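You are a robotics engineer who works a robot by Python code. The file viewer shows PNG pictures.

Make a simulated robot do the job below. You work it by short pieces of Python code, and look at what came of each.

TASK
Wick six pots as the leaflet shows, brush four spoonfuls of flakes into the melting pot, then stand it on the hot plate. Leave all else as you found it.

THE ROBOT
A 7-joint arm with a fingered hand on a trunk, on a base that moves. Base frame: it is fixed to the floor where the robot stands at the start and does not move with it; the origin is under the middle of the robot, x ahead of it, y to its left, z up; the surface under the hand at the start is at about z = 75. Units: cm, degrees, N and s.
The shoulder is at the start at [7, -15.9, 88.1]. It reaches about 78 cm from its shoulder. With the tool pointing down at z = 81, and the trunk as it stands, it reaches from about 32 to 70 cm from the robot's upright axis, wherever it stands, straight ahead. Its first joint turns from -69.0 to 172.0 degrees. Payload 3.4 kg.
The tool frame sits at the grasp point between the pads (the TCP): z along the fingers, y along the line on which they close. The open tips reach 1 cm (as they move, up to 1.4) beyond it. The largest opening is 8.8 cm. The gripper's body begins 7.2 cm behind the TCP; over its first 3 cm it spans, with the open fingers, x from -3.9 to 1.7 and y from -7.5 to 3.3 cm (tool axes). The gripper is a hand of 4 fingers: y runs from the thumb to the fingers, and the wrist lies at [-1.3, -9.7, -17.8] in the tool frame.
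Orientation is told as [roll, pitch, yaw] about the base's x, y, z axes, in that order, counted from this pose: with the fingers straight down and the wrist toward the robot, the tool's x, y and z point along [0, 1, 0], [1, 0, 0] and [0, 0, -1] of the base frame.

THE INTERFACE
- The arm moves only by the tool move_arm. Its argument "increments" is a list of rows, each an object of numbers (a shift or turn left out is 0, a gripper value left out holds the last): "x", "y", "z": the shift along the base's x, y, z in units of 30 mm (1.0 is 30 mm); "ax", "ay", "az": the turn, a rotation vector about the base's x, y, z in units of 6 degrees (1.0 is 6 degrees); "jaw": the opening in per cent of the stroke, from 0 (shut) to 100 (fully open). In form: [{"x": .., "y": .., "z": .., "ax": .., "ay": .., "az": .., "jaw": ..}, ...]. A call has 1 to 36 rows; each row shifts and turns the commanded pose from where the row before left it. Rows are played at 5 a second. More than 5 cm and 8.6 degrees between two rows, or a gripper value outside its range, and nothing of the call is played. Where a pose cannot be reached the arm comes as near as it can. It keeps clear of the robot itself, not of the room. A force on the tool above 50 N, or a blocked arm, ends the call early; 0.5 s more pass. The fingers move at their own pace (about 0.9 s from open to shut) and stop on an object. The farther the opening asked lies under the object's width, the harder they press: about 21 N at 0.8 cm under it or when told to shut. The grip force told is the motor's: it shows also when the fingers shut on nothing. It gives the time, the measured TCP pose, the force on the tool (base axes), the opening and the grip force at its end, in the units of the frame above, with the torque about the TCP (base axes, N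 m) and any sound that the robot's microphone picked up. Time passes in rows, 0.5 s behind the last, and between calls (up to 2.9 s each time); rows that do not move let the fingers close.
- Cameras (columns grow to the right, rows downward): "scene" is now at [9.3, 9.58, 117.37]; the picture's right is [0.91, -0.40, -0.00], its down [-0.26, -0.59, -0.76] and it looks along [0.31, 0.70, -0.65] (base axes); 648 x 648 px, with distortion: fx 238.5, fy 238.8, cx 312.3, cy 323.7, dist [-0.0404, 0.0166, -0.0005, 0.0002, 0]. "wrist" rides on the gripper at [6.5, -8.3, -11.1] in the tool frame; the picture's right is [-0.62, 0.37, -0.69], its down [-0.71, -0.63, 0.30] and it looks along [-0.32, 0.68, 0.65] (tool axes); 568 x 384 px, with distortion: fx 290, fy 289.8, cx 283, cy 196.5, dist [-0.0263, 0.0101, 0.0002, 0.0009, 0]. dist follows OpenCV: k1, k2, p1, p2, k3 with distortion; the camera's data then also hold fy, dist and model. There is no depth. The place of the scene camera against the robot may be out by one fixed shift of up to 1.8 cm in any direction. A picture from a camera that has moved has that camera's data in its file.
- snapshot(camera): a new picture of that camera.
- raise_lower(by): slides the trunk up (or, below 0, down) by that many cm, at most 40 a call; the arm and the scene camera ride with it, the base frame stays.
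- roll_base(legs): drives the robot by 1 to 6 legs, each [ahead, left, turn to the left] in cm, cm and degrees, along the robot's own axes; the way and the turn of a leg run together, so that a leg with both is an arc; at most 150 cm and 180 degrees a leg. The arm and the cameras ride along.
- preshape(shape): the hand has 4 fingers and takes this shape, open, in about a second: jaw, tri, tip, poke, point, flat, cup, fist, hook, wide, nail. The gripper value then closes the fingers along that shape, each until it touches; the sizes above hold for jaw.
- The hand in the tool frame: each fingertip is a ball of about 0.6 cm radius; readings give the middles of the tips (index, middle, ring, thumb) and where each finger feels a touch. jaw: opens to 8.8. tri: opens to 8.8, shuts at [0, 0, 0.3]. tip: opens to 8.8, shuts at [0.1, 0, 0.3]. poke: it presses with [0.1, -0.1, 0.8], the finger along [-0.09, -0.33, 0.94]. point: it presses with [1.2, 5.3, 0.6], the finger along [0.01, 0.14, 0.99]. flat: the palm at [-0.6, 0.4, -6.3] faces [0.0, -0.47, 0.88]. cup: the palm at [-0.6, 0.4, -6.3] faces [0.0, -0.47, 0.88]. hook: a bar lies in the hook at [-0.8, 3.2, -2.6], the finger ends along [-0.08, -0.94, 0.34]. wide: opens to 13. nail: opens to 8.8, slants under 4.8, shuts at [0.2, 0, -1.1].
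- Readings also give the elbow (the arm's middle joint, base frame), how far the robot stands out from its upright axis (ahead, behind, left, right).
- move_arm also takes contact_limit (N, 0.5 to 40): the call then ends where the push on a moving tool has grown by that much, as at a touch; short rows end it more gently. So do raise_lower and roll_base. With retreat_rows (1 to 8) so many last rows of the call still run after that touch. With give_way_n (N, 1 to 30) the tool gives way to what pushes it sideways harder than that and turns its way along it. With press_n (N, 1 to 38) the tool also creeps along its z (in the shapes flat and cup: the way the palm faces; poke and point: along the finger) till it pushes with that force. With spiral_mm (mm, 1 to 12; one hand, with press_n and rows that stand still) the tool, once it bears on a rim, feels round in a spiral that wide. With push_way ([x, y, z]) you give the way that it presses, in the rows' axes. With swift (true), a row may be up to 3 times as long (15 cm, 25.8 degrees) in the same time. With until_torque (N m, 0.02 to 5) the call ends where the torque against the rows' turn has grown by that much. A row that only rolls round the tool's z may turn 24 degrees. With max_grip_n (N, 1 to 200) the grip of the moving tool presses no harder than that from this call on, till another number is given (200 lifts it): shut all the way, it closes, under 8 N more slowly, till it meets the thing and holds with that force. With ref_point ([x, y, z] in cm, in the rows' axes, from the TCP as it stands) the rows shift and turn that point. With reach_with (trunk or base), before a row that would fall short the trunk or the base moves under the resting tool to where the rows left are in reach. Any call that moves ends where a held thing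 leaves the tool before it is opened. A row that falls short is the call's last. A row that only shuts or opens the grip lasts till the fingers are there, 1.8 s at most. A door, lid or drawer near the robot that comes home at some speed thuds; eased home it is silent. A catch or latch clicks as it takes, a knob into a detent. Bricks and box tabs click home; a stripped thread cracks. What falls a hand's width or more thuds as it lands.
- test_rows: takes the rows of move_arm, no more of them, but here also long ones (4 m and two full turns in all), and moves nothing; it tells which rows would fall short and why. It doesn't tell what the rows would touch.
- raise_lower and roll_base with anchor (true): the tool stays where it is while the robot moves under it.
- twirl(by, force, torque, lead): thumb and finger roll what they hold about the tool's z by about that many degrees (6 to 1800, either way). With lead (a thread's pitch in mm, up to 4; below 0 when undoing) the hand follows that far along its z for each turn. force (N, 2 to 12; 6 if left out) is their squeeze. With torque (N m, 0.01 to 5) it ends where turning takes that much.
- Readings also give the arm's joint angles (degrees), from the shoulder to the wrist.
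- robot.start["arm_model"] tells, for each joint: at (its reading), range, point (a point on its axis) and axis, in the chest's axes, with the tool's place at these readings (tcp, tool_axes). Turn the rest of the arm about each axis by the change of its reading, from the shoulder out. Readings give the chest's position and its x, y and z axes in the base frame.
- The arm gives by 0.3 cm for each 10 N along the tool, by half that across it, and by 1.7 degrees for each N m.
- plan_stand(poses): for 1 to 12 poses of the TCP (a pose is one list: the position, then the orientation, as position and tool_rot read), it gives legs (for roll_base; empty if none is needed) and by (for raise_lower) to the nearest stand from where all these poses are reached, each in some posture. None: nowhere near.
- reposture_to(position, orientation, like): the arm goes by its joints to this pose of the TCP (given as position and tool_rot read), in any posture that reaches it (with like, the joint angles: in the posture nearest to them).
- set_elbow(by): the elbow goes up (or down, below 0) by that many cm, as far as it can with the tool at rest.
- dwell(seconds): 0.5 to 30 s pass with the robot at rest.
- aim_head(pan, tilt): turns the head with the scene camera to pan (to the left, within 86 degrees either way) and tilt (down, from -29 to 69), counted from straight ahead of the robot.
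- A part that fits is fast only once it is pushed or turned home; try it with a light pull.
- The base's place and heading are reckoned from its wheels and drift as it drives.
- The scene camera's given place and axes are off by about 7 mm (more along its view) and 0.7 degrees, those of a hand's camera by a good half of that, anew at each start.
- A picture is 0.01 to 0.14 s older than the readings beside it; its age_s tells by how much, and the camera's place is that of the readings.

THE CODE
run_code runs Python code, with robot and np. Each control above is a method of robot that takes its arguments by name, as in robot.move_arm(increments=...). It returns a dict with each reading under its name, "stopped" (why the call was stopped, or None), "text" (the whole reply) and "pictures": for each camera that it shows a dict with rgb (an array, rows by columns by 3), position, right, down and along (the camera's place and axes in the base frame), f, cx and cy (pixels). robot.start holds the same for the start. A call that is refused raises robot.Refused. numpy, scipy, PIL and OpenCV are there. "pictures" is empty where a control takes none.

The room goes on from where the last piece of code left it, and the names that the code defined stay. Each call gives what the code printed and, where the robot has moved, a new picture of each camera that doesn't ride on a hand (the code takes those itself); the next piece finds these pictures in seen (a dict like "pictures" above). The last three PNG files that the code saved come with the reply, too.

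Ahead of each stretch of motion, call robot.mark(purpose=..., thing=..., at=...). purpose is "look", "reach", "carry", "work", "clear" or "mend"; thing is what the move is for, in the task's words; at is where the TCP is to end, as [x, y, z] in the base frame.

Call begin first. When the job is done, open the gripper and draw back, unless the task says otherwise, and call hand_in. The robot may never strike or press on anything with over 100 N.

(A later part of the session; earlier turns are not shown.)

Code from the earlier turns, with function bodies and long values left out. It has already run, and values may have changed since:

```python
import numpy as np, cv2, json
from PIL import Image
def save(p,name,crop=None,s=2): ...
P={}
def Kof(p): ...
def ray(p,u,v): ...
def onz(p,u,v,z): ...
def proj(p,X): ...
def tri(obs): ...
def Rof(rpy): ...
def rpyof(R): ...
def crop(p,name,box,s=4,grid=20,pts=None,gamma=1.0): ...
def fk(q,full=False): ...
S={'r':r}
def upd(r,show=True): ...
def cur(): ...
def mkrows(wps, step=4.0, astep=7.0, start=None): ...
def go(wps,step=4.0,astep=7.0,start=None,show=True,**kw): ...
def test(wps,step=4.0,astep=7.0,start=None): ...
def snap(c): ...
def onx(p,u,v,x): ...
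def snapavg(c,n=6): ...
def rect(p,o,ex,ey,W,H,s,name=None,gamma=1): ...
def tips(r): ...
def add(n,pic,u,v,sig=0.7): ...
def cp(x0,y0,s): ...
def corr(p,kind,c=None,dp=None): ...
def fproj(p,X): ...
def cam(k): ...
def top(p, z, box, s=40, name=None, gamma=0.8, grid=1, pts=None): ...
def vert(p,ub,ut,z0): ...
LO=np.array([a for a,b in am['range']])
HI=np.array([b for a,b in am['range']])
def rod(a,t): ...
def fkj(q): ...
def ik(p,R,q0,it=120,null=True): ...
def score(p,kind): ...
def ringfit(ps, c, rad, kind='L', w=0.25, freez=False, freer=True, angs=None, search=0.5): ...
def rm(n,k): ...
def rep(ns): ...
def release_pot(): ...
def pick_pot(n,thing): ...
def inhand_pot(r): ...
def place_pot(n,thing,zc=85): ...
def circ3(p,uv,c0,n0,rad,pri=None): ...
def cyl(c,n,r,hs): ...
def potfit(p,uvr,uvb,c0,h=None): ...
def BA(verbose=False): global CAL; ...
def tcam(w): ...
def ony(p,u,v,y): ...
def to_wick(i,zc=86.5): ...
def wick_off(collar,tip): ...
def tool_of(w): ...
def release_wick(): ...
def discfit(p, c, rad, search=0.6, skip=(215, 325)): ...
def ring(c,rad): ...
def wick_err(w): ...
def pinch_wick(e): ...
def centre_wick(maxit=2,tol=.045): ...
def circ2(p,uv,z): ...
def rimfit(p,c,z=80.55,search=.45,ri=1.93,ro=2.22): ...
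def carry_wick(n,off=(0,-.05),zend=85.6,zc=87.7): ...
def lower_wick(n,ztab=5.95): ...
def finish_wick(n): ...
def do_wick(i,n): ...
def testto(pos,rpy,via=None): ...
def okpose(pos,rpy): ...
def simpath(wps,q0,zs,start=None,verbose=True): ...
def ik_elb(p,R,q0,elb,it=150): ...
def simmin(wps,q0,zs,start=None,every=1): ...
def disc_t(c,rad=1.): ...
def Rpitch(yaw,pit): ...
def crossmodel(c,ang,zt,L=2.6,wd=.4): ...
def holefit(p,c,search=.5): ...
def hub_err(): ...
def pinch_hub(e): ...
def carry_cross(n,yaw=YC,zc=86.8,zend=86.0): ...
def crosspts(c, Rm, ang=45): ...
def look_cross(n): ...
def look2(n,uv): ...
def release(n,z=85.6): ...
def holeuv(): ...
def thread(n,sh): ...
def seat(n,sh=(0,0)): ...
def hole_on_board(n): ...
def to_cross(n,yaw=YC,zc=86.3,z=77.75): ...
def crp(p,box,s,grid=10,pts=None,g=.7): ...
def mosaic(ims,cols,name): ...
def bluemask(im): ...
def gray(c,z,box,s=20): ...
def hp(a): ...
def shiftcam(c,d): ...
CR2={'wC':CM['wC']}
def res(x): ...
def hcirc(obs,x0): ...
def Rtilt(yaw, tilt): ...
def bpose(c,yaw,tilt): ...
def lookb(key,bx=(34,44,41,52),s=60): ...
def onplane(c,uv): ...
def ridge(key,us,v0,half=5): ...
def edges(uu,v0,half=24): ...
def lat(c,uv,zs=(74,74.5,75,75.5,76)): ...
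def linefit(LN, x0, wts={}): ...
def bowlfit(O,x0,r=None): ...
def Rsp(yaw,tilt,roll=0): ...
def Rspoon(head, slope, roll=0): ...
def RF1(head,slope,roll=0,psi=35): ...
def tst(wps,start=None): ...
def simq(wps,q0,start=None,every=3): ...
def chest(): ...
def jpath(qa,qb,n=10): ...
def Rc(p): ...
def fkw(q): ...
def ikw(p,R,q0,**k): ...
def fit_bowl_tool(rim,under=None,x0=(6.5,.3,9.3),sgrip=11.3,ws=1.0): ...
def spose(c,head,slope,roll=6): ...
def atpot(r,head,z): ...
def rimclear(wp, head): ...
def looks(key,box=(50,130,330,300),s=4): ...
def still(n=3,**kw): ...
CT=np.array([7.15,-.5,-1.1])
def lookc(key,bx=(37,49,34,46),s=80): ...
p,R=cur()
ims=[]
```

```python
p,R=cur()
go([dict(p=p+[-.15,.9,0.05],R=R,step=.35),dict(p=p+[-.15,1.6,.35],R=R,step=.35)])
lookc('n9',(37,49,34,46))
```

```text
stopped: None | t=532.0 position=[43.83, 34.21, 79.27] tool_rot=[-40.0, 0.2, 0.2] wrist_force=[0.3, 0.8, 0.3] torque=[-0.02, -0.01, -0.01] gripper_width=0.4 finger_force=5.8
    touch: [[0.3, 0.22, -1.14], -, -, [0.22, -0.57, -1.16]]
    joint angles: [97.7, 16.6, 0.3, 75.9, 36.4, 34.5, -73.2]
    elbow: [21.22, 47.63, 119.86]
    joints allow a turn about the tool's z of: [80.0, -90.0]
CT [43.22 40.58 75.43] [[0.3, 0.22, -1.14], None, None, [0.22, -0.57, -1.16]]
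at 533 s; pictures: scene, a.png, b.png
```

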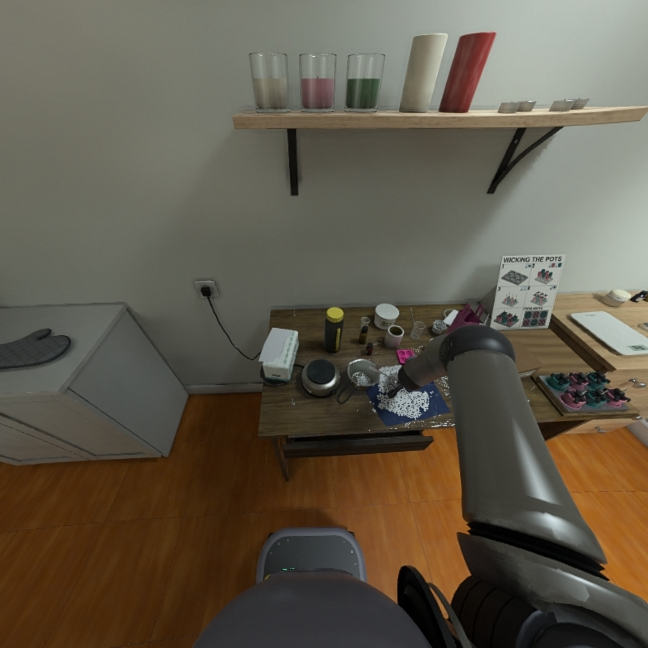

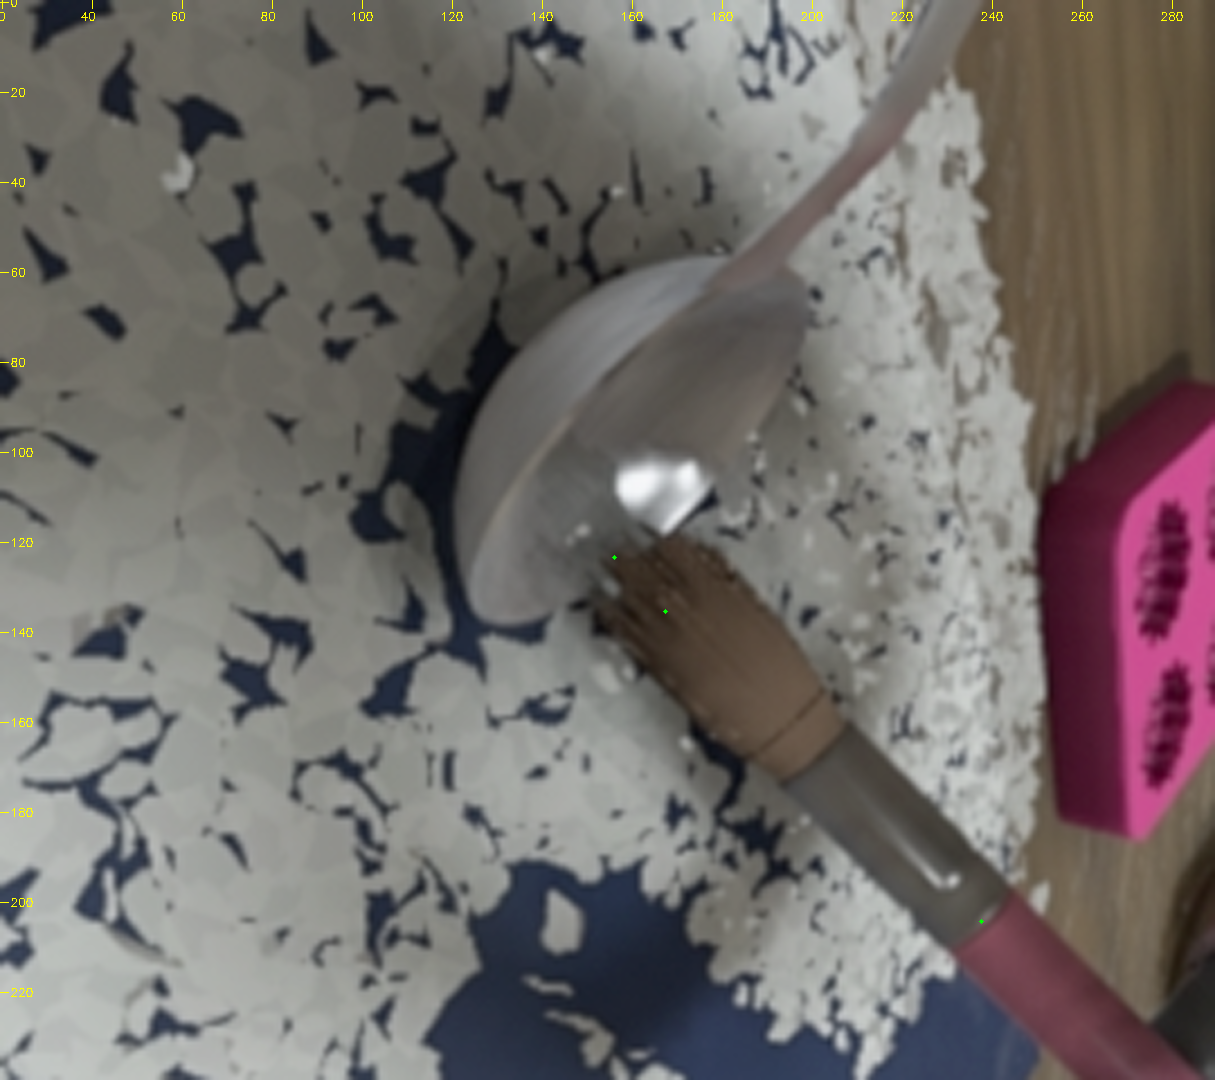

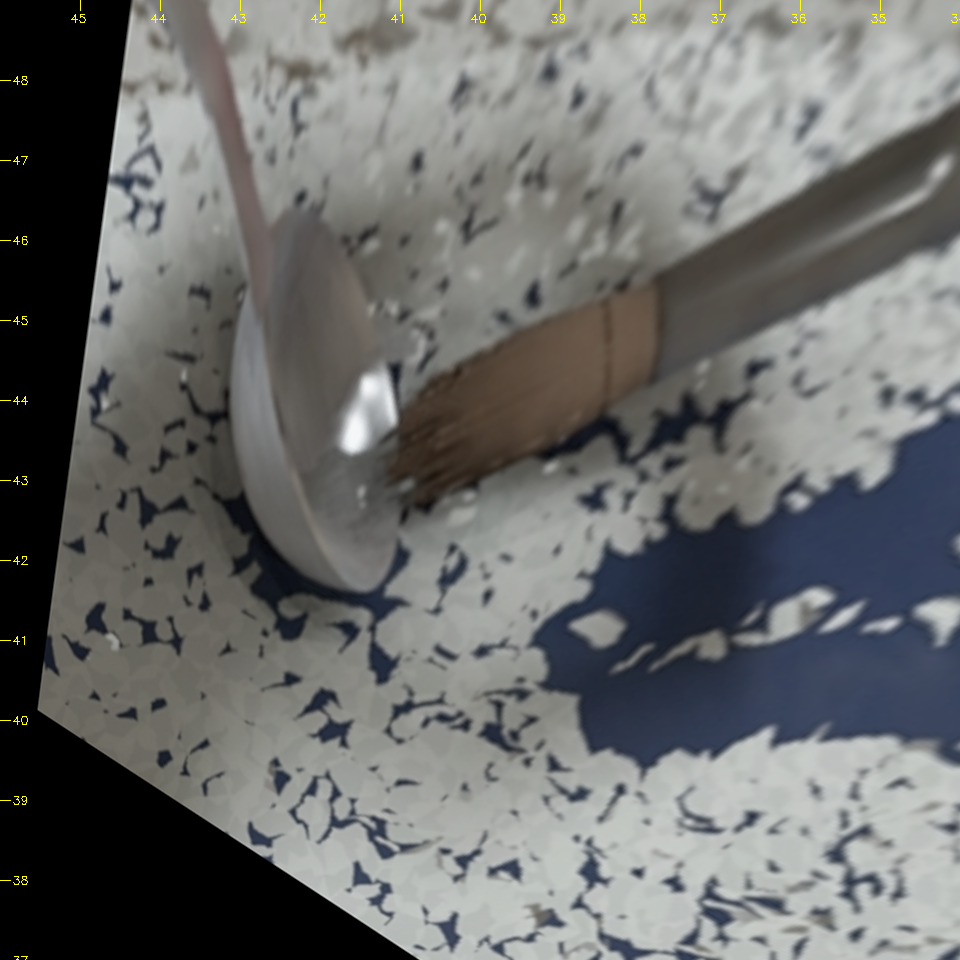

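```python
for k,v in P.items():
    if k[0]=='w' or k[0] in 'nb':
        try:
            uv=fproj(v,np.array([[42,40,75.3]]))[0]
            print(k,np.round(v['position'],1),np.round(uv),end=' | ')
        except Exception as e: print(k,e)
```

```text
w0 [ 43.9  23.2 111.4] [-385.  199.] | w1 [31.6 54.7 97.2] [128. 159.] | w2 [32.  53.4 91.8] [ 77. 192.] | w3 [32.  53.4 91.8] [ 77. 192.] | w4 [25.7 46.7 89. ] [275. 149.] | w5 [25.5 46.8 87.3] [292. 138.] | w6 [32.1 -1.2 90.7] [1273.  407.] | w7 [32.2 -7.2 90.8] [1014.  341.] | w8 [ 32.3 -13.5  91.2] [930. 315.] | w9 [ 38.4 -13.4  90.7] [834. 244.] | w10 [38.  -7.2 91.5] [944. 241.] | w11 [ 32.5 -16.7  97.4] [1168.  309.] | w12 [11.1 -5.9 43.8] [-3.35e+10  1.12e+11] | w13 [ 9.4 -2.7 35.7] [-4614553.  5822215.] | w14 [24.1  1.3 38.5] [286. 293.] | w15 [23.8  1.5 36.8] [280. 297.] | w16 [ 64.7 -28.   93.7] [237. 655.] | wB [ 31.1  34.9 108.1] [ 43. 189.] | wC [ 29.5  59.6 108.1] [235. 312.] | wD [28.4 46.8 89.3] [251. 155.] | wE [28.4 47.  87.1] [273. 144.] | wF [39.8 53.6 87.5] [192. 170.] | wG [36.3 57.1 86.1] [250. 134.] | wH [37.4 55.1 85.5] [240. 144.] | wI [33.2 59.1 85.5] [275. 104.] | wJ [32.2 60.1 85.6] [280.  97.] | wK [26.7 47.6 87.3] [280. 131.] | wL [19.1 56.5 89.5] [404. 417.] | wM [19.  56.5 87.4] [431. 423.] | wN [19.2 56.4 87.3] [431. 423.] | wO [19.2 56.4 87.3] [431. 423.] | wP [19.  56.4 90.2] [396. 414.] | wQ [19.9 52.2 88.7] [390. 568.] | wR [12.5 55.5 84.6] [357. 549.] | wS [12.5 54.7 82.4] [375. 574.] | wT [12.5 54.7 82.4] [375. 575.] | wU [12.5 54.7 82.4] [375. 575.] | wV [12.5 54.7 82.6] [370. 573.] | wW [ 3.6 63.3 89.4] [322. 620.] | wX [ 9.1 50.3 78.1] [ 2. 70.] | wY [11.1 51.4 78.8] [-5. 52.] | wZ [11.2 51.4 78.7] [-7. 52.] | b2_0 [25.5 46.8 87.3] [292. 138.] | b2_0s [  2.5  71.6 147.3] [405.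 391.] | b2_1 [25.4 46.7 88.7] [278. 144.] | b2_2 [24.2 45.6 87.2] [306. 147.] | b2_3 [25.4 46.8 87.1] [296. 138.] | b2_4 [25.4 46.7 87.9] [288. 142.] | b2_5 [35.4 45.4 85.7] [108. 117.] | n1 [36.7 41.7 89.4] [ 99. 203.] | n2 [36.8 41.7 85.9] [123. 176.] | n3 [36.7 41.8 85.7] [130. 173.] | n4 [36.7 41.7 87.1] [114. 185.] | n5 [36.  43.4 83.9] [117.  88.] | n6 [36.  46.3 84.2] [154. 158.] | n7 [36.2 41.2 85.2] [41. 46.] | n8 [35.7 44.5 82.9] [145. 126.] | n9 [35.4 46.4 83.5] [154. 164.] | def mosaic(ims,cols,name):
    h=max(i.shape[0] for i in ims);w=max(i.shape[1] for i in ims)
    rows=(len(ims)+cols-1)//cols
    M=np.zeros((rows*h,cols*w,3),np.uint8)
    for k,i in enumerate(ims): M[(k//cols)*h:(k//cols)*h+i.shape[0],(k%cols)*w:(k%cols)*w+i.shape[1]]=i[...,:3]
    Image.fromarray(M).save(name)

at 533 s; pictures: none, as the robot has not moved
```

```python
ims=[crp(P['w1'],(20,60,260,260),4,20,None,1.1),crp(P['wD'],(150,40,390,240),4,20,None,1.1),crp(P['wE'],(170,30,410,230),4,20,None,1.1),crp(P['wK'],(170,30,410,230),4,20,None,1.1)]
mosaic(ims,2,'a.png')
ims=[crp(P[k],(60,40,330,240),3.5,20,None,1.1) for k in('wF','wG','wH','wI')]
mosaic(ims,2,'b.png')
ims=[crp(P[k],(0,0,568,384),1.7,50,None,1.0) for k in('wB','wC','w1','w2')]
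mosaic(ims,2,'c.png')
```

```text
at 533 s; pictures: a.png, b.png, c.png
```

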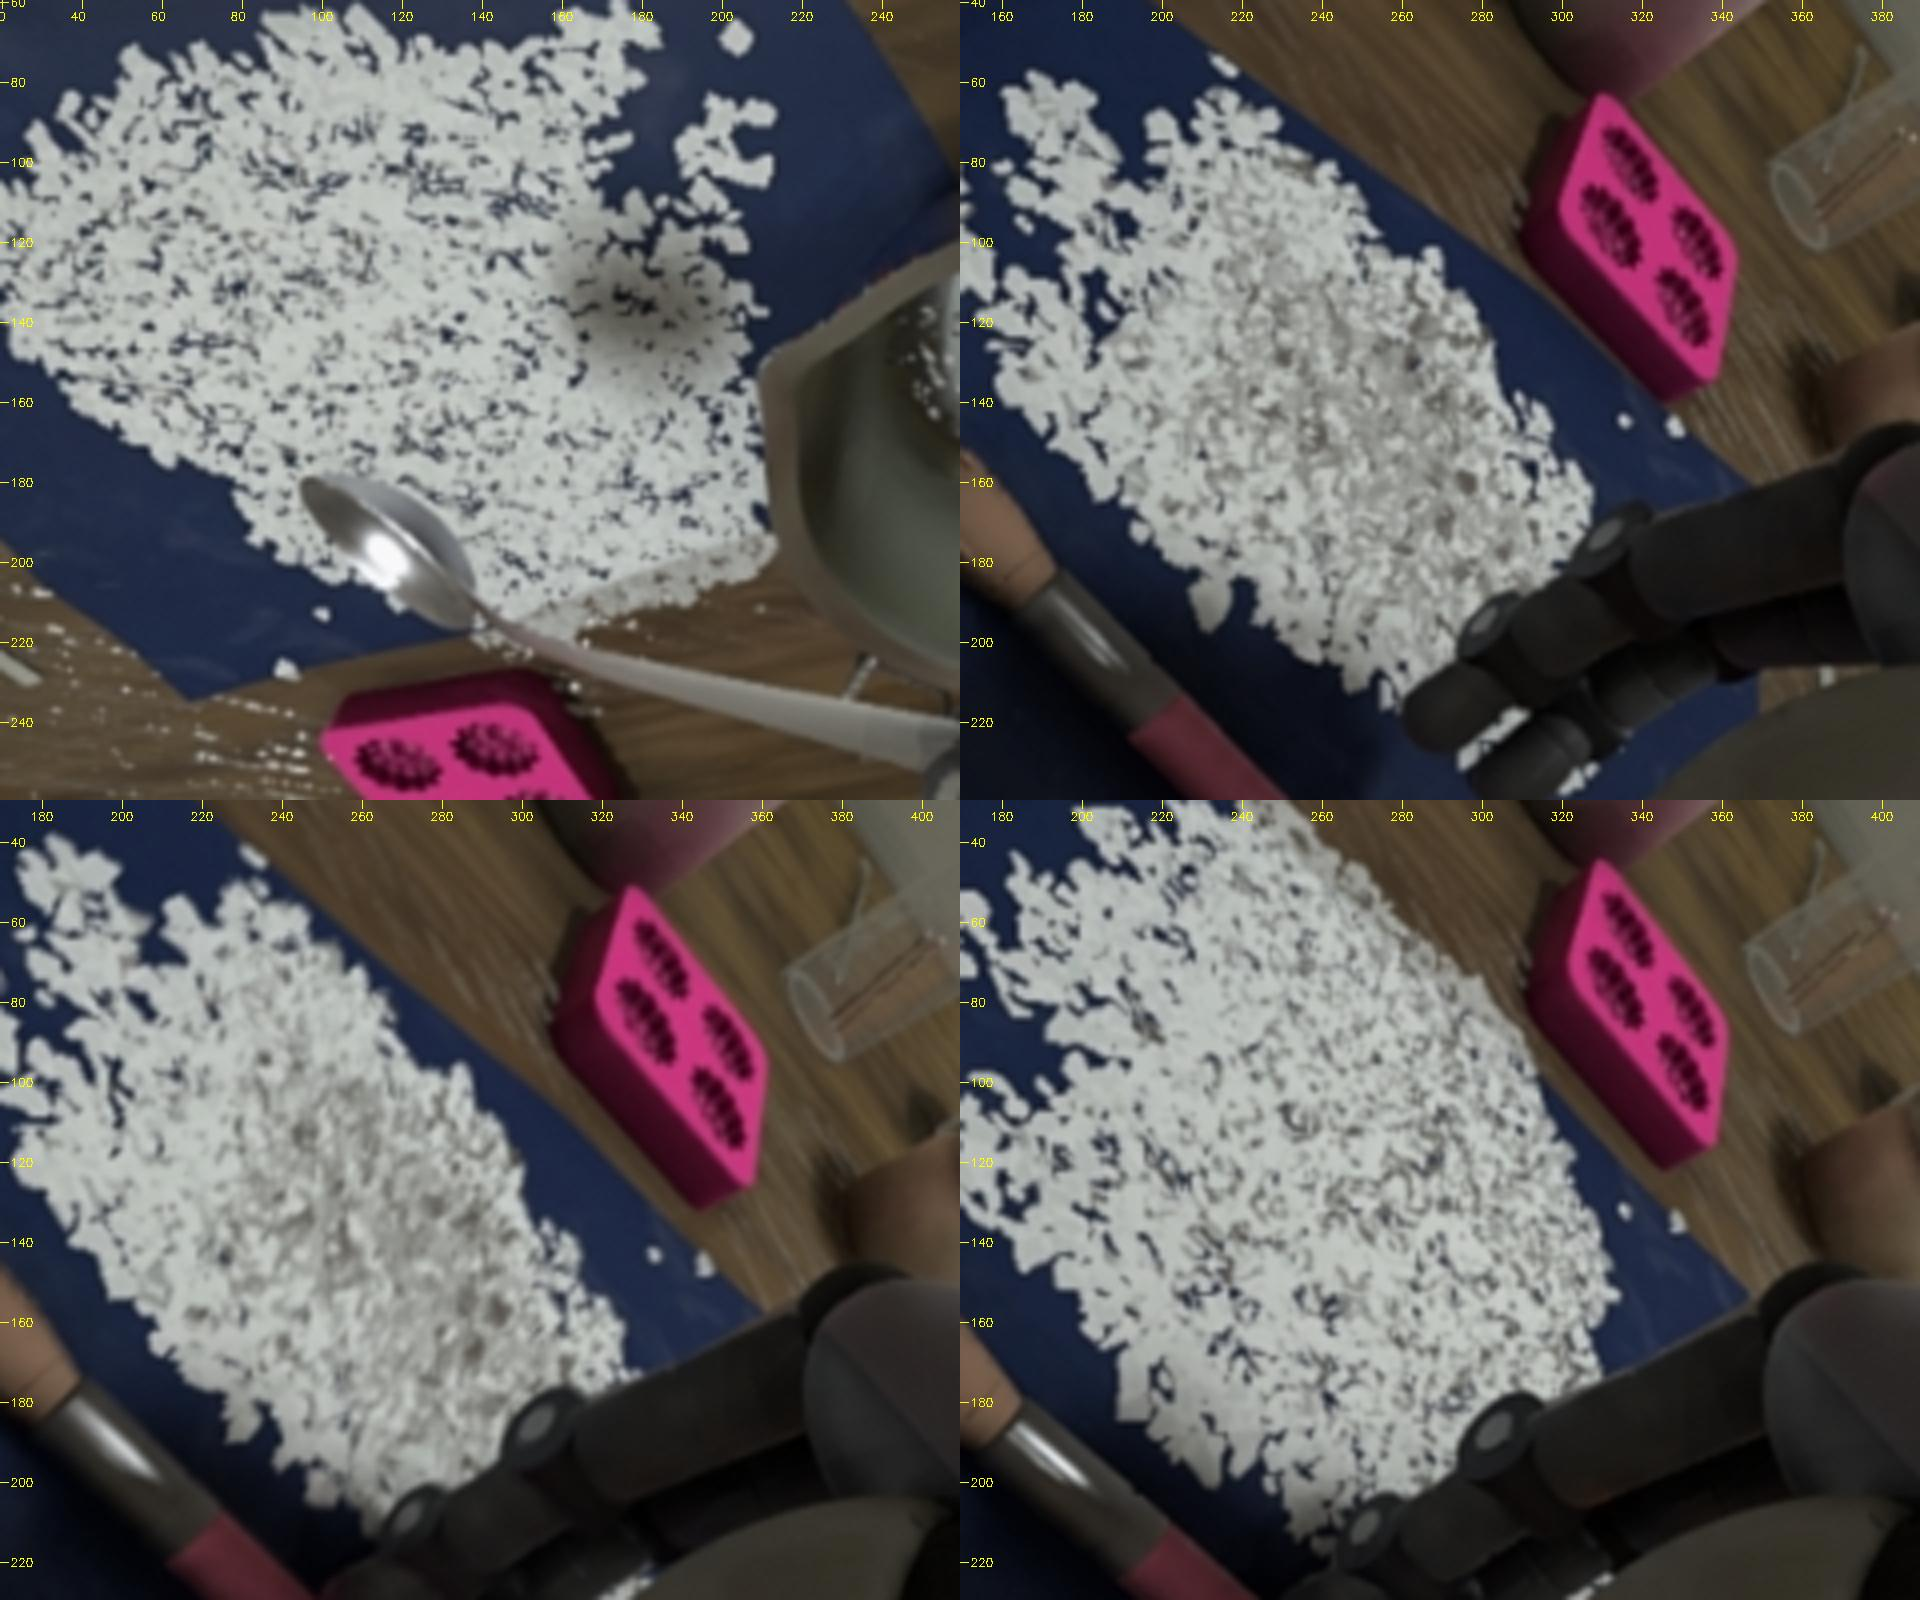

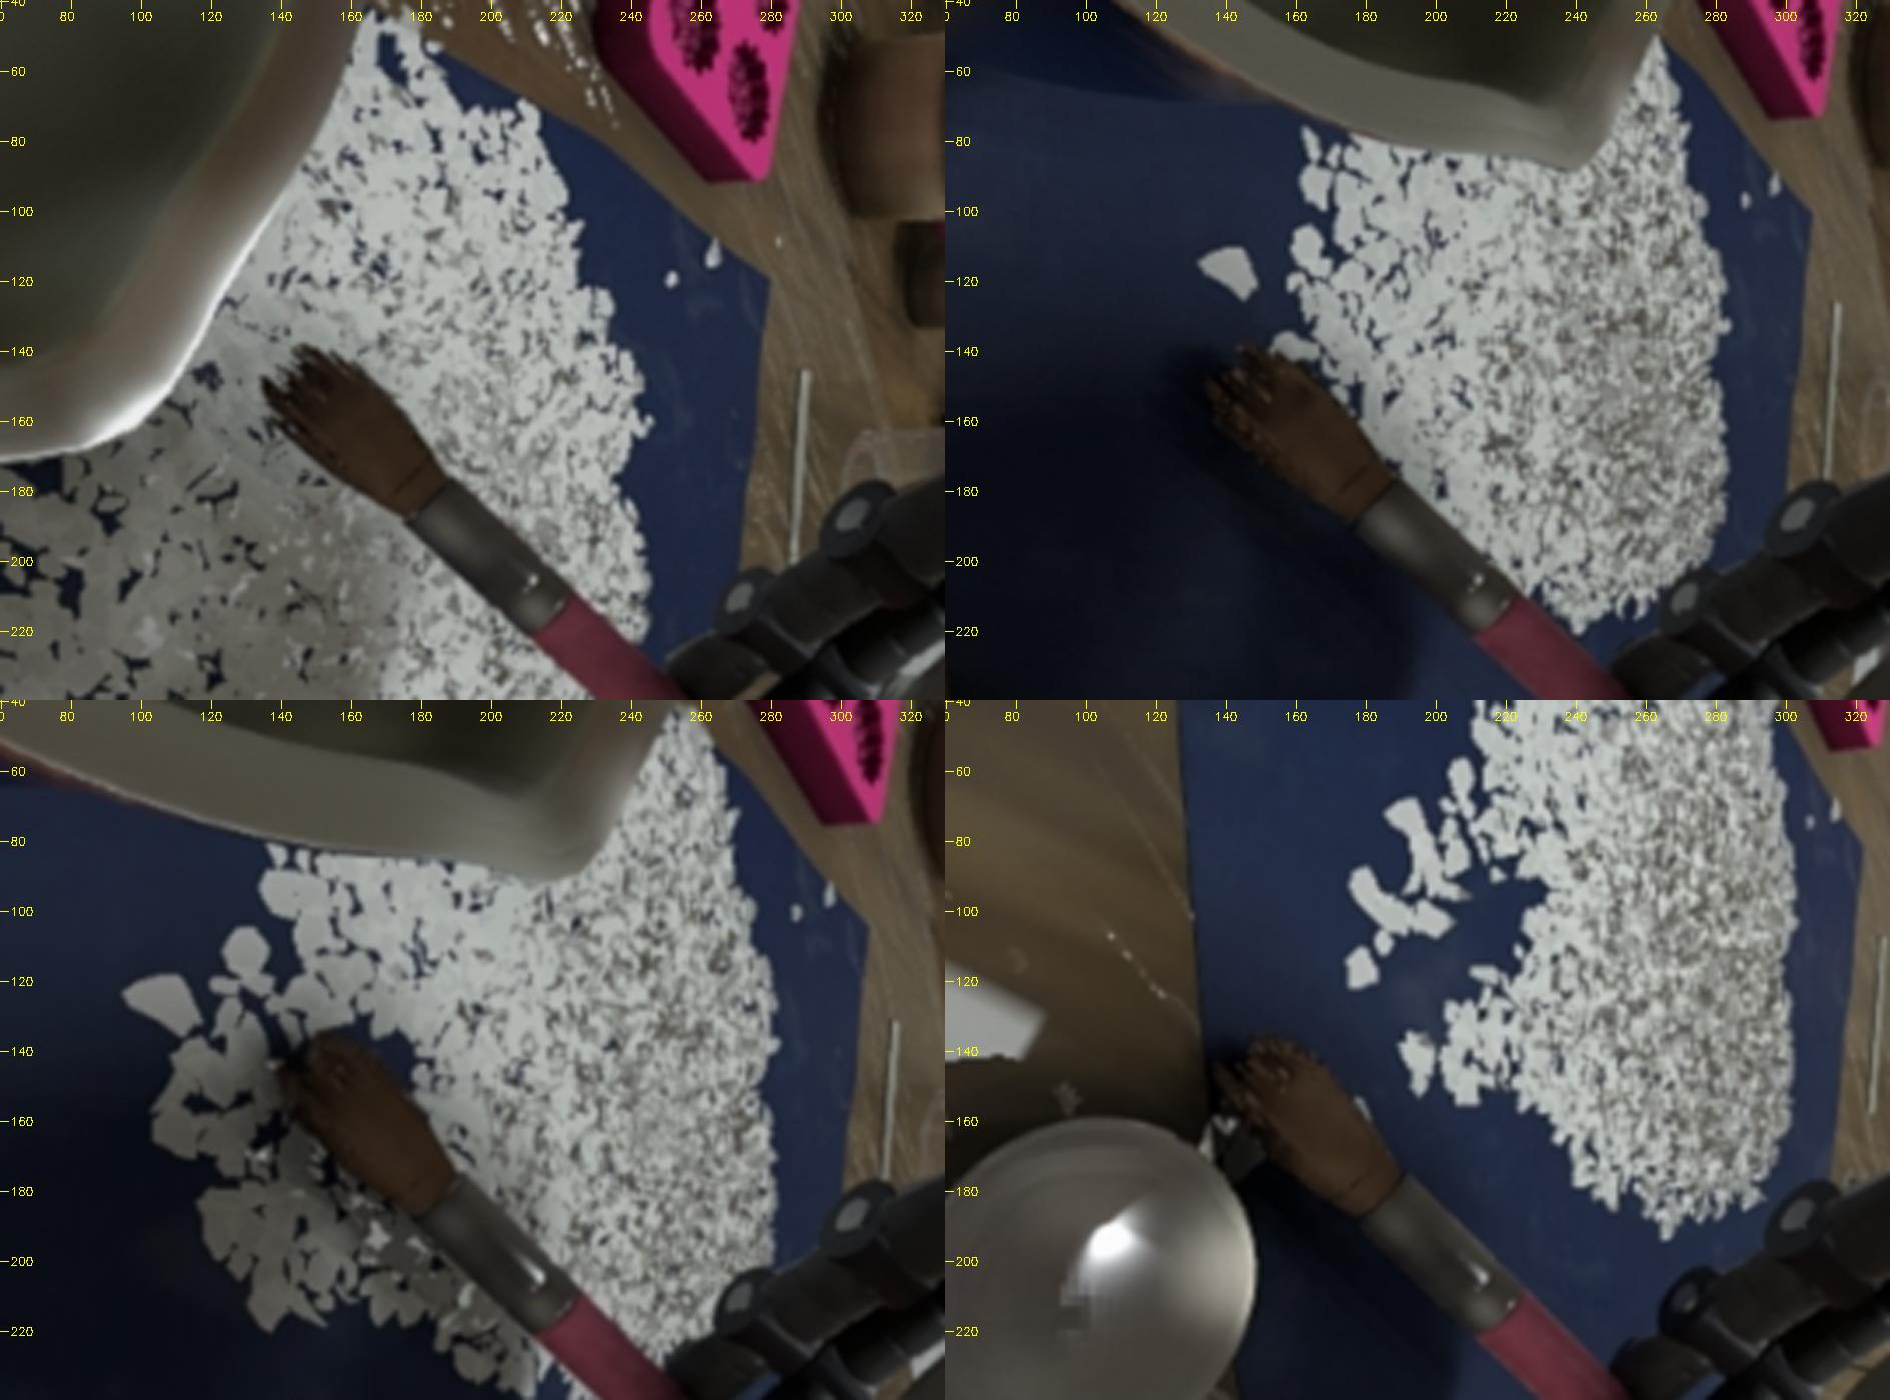

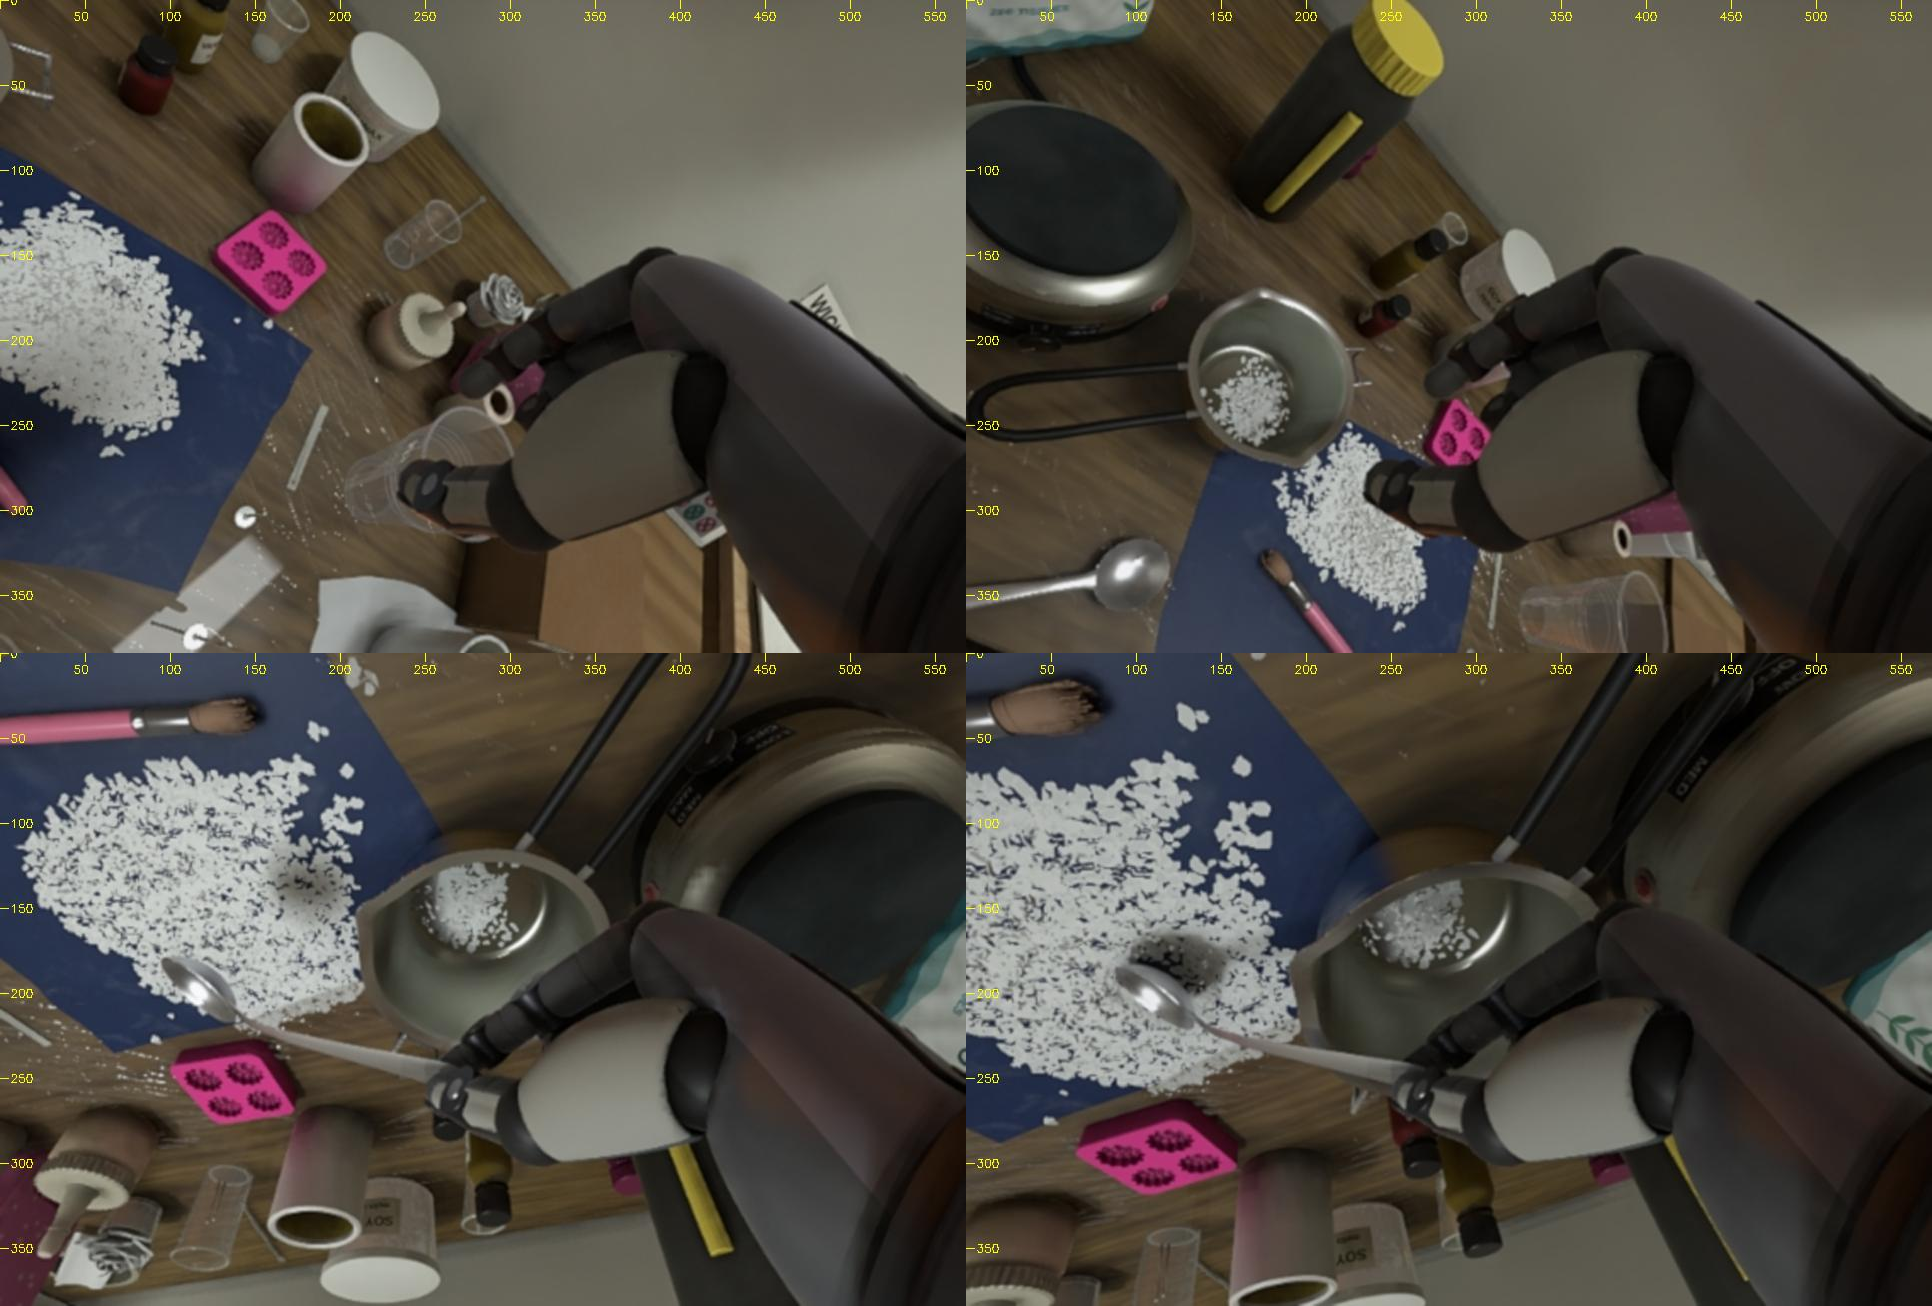

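```python
CB=np.array([5.3,-.4,-1.12])
def fpose(c,yaw,tilt):
    Rq=Rtilt(yaw,tilt);return dict(p=list(np.array(c)-Rq@CB),R=Rq)
wps=[dict(**bpose([43.4,39.3,77.0],0,40),step=1.5),dict(**fpose([45.0,34.5,78.0],-45,18),step=3),dict(**fpose([45.9,32.2,76.8],-70,6),step=3),dict(**fpose([45.9,32.2,75.55],-70,6),step=.6),dict(**fpose([43.3,40.1,75.55],-70,6),step=1.5)]
for w_ in wps: print(np.round(w_['p'],2),np.round(rpyof(w_['R']),1))
test(wps)
q=np.array(S['r']['joint angles'])
for w_ in wps:
    res=ikw(np.array(w_['p']),w_['R'],q);print(res)
    q=res[0] if isinstance(res,tuple) else res
print(LO,HI)
```

```text
[43.9  33.12 80.75] [-40.   0.   0.]
[41.47 30.41 78.57] [-18.   0. -45.]
[40.97 29.98 76.24] [ -6.   0. -70.]
[40.97 29.98 74.99] [ -6.   0. -70.]
[38.37 37.88 74.99] [ -6.   0. -70.]
23 every row is in reach
fingertips at the last pose, as now bent (base frame): [[39.0, 37.3, 75.9], [38.2, 37.9, 79.9], [36.8, 37.6, 80.6], [38.3, 38.9, 76.1]]
(array([100.17,  20.96,   3.4 ,  77.57,  35.14,  35.59, -77.73]), np.float64(1.375311789614703e-14), np.float64(43.95624969141247), array([[  6.94,  -9.21,   0.03],
       [  6.94, -15.87,   0.03],
       [ 14.65, -18.88,   1.42],
       [ 33.21, -25.72,   1.87],
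       [ 39.31, -26.97,  -5.67],
       [ 47.08, -27.42, -23.97],
       [ 50.45, -30.19, -27.33]]))
(array([ 93.88,  31.14,  19.05,  63.55,  75.15,  40.9 , -85.06]), np.float64(3.695087135085886e-14), np.float64(54.13987987939218), array([[  6.94,  -9.21,   0.03],
       [  6.94, -15.87,   0.03],
       [ 14.11, -20.21,   0.52],
       [ 31.49, -29.54,  -0.99],
       [ 38.89, -31.04,  -7.22],
       [ 50.59, -30.64, -23.28],
       [ 52.03, -33.93, -27.46]]))
(array([ 84.42,  36.07,  35.17,  55.63,  75.8 ,  49.38, -70.63]), np.float64(1.8555430712843272e-14), np.float64(53.634829662218266), array([[  6.94,  -9.21,   0.03],
       [  6.94, -15.87,   0.03],
       [ 13.69, -20.82,  -0.62],
       [ 30.18, -31.01,  -4.57],
       [ 37.91, -32.67, -10.33],
       [ 51.18, -31.63, -25.1 ],
       [ 51.94, -34.9 , -29.47]]))
(array([ 80.09,  36.32,  40.64,  52.33,  72.98,  50.13, -71.85]), np.float64(2.348587552965547e-14), np.float64(50.3316508969159), array([[  6.94,  -9.21,   0.03],
       [  6.94, -15.87,   0.03],
       [ 13.6 , -20.84,  -1.13],
       [ 29.86, -30.94,  -6.16],
       [ 37.6 , -32.7 , -11.86],
       [ 51.18, -31.63, -26.35],
       [ 51.94, -34.9 , -30.72]]))
(array([ 88.02,  32.35,  32.64,  71.35,  69.4 ,  55.61, -52.82]), np.float64(1.7796930472289163e-14), np.float64(55.34691616905322), array([[  6.94,  -9.21,   0.03],
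       [  6.94, -15.87,   0.03],
       [ 14.03, -20.36,  -0.21],
       [ 31.3 , -29.54,  -3.2 ],
       [ 38.18, -28.97, -10.13],
       [ 48.44, -23.78, -26.35],
       [ 49.2 , -27.05, -30.72]]))
[ -66.  -23. -147.    2. -164. -115. -172.] [170. 147. 147. 144. 164. 115. 172.]
at 536 s; pictures: scene
```

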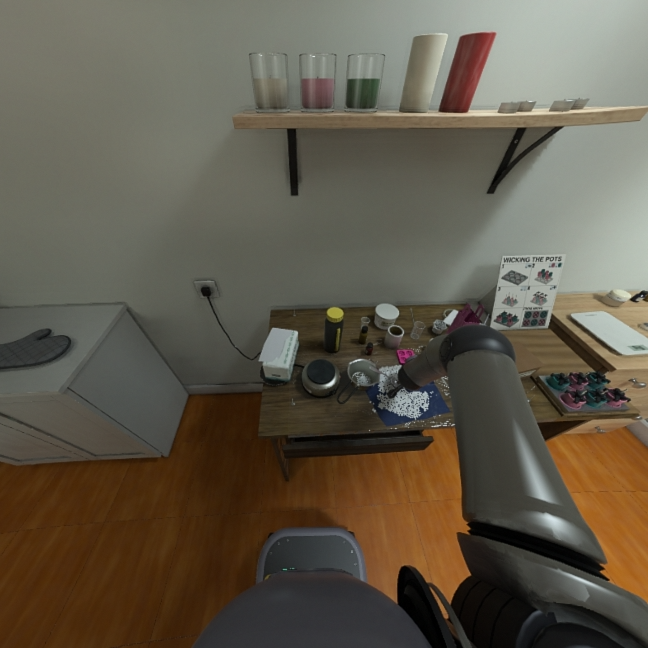

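```python
c=CR2['b2_5'];b=onz(c,177,328,75.1);print(b);o,d=ray(c,214,345)
t=np.linalg.lstsq(d[:2,None],(b-o)[:2],rcond=None)[0];print(o+d*t)
crop(P['b2_5'],'a.png',(140,270,300,384),7,10,None,.7)
```

```text
[38.64 25.94 75.1 ]
[38.59 25.94 78.03]
at 536 s; pictures: a.png
```

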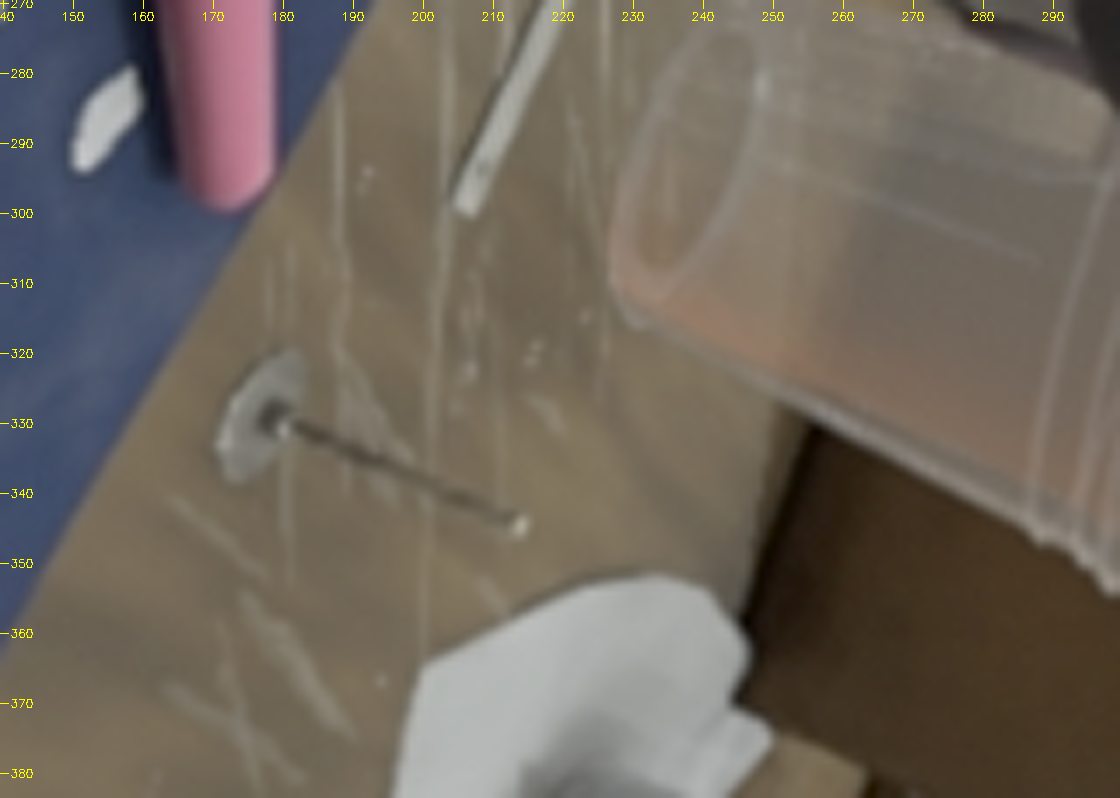

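```python
wps=[dict(**bpose([43.4,39.3,77.0],0,40),step=1.5),dict(**fpose([45.0,35.0,78.0],-45,18),step=3),dict(**fpose([45.9,32.4,76.9],-70,6),step=3),dict(**fpose([45.9,32.4,75.9],-70,6),step=.6)]
robot.mark(purpose='work',thing='flakes',at=[float(v) for v in wps[-1]['p']])
go(wps)
def lookf(key,bx=(35,52,27,47),s=55):
    w=snapavg('wrist',3);P[key]=w;CR2[key]=corr(w,'w');pt,Rt=tool_of(w);print('CB',pt+Rt@CB,'CT',pt+Rt@CT,S['r'].get('touch'))
    crop(w,'a.png',(0,0,380,340),3.4,20,fproj(tcam(w),np.array([CT,CT+[.6,0,0],CB,[3.1,-.32,-1.12]])),.8)
    top(CR2[key],75.25,bx,s,'b.png',.8,grid=1)
lookf('f1')
```

```text
stopped: None | t=539.6 position=[40.91, 30.08, 75.12] tool_rot=[-6.0, 0.0, -70.0] wrist_force=[0.4, -0.3, 0.9] torque=[-0.02, 0.0, -0.02] gripper_width=0.4 finger_force=5.8
    touch: [[0.36, 0.3, -1.13], -, -, [0.22, -0.66, -1.06]]
    joint angles: [87.9, 27.1, 15.1, 54.3, 93.1, 40.0, -69.5]
    elbow: [18.95, 43.38, 115.04]
    joints allow a turn about the tool's z of: [20.0, -100.0]
CB [45.97 32.33 75.78] CT [47.67 33.06 75.56] [[0.36, 0.3, -1.13], None, None, [0.22, -0.66, -1.06]]
at 540 s; pictures: scene, a.png, b.png
```

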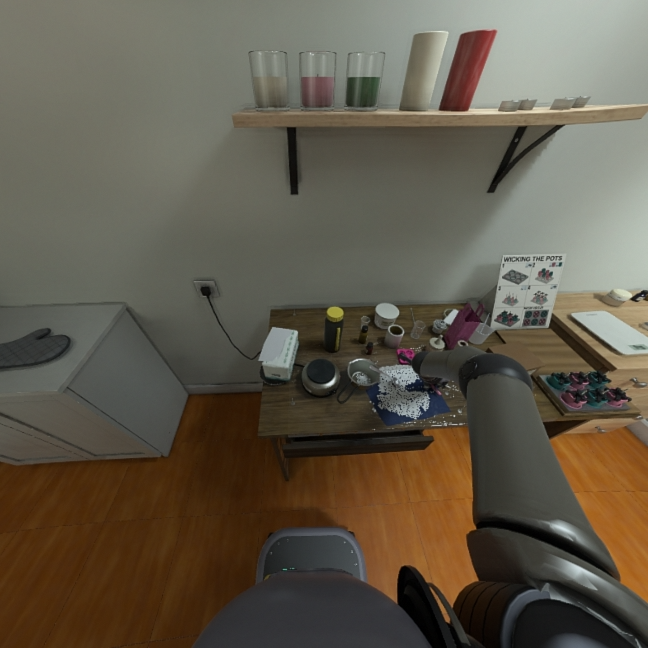

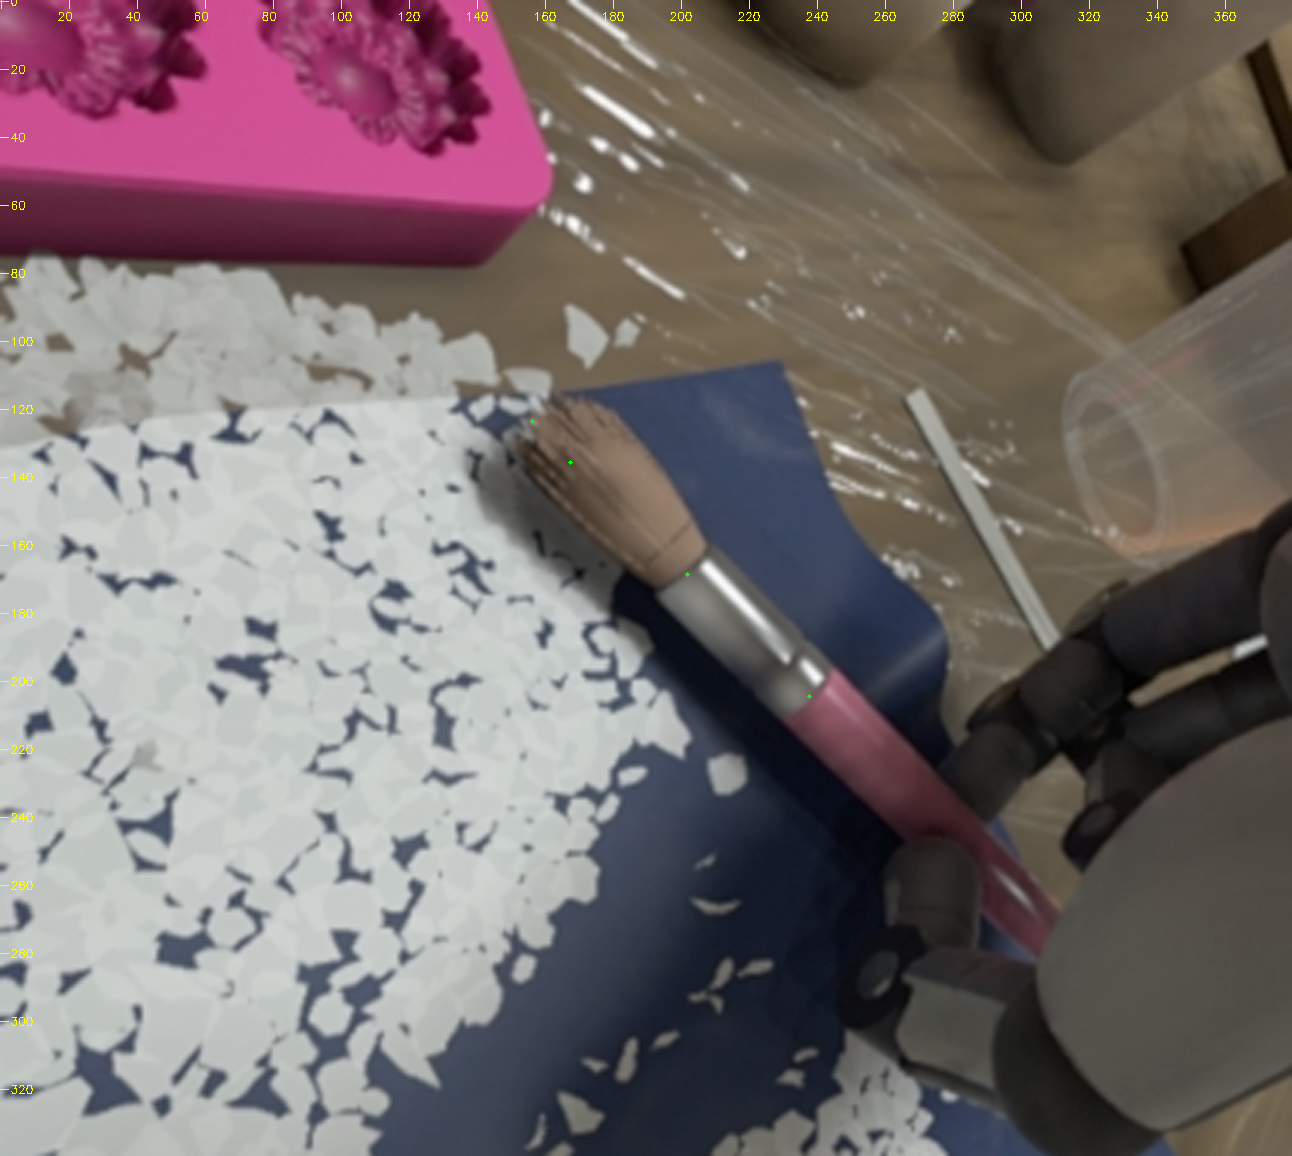

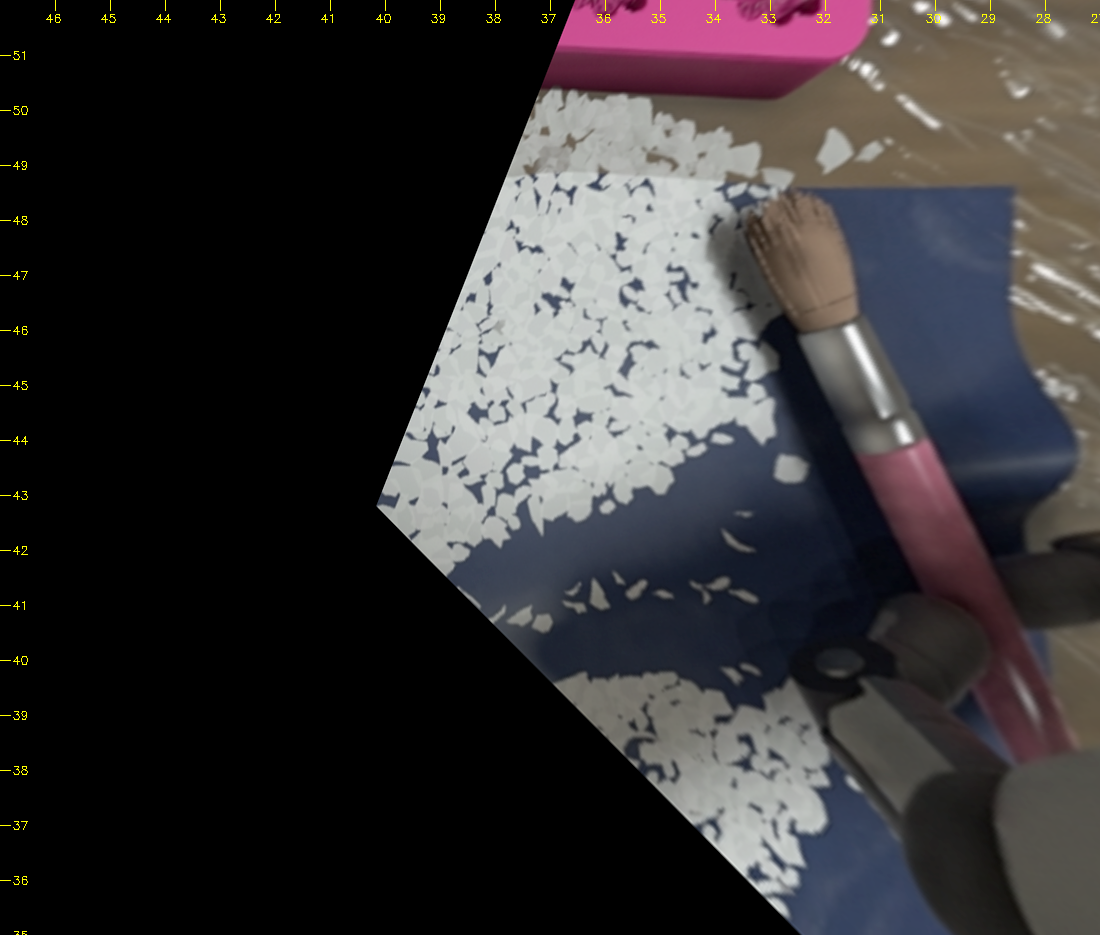

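```python
p,R=cur()
d=np.array([-.33,.944,0])
go([dict(p=p+[0,0,-.25],R=R,n=1),dict(p=p+[0,0,-.25]+d*4.2,R=R,step=.9)])
lookf('f2')
```

```text
stopped: None | t=544.9 position=[39.51, 34.19, 74.97] tool_rot=[-6.0, -0.1, -69.9] wrist_force=[-1.0, -0.2, 0.3] torque=[0.0, 0.0, 0.0] gripper_width=0.4 finger_force=5.8
    touch: [[0.29, 0.3, -1.07], -, -, [0.2, -0.56, -1.11]]
    joint angles: [91.7, 23.9, 12.6, 64.2, 88.3, 41.2, -58.2]
    elbow: [20.06, 44.91, 116.88]
    joints allow a turn about the tool's z of: [40.0, -120.0]
CB [44.62 36.36 75.66] CT [46.31 37.08 75.44] [[0.29, 0.3, -1.07], None, None, [0.2, -0.56, -1.11]]
at 546 s; pictures: scene, a.png, b.png
```

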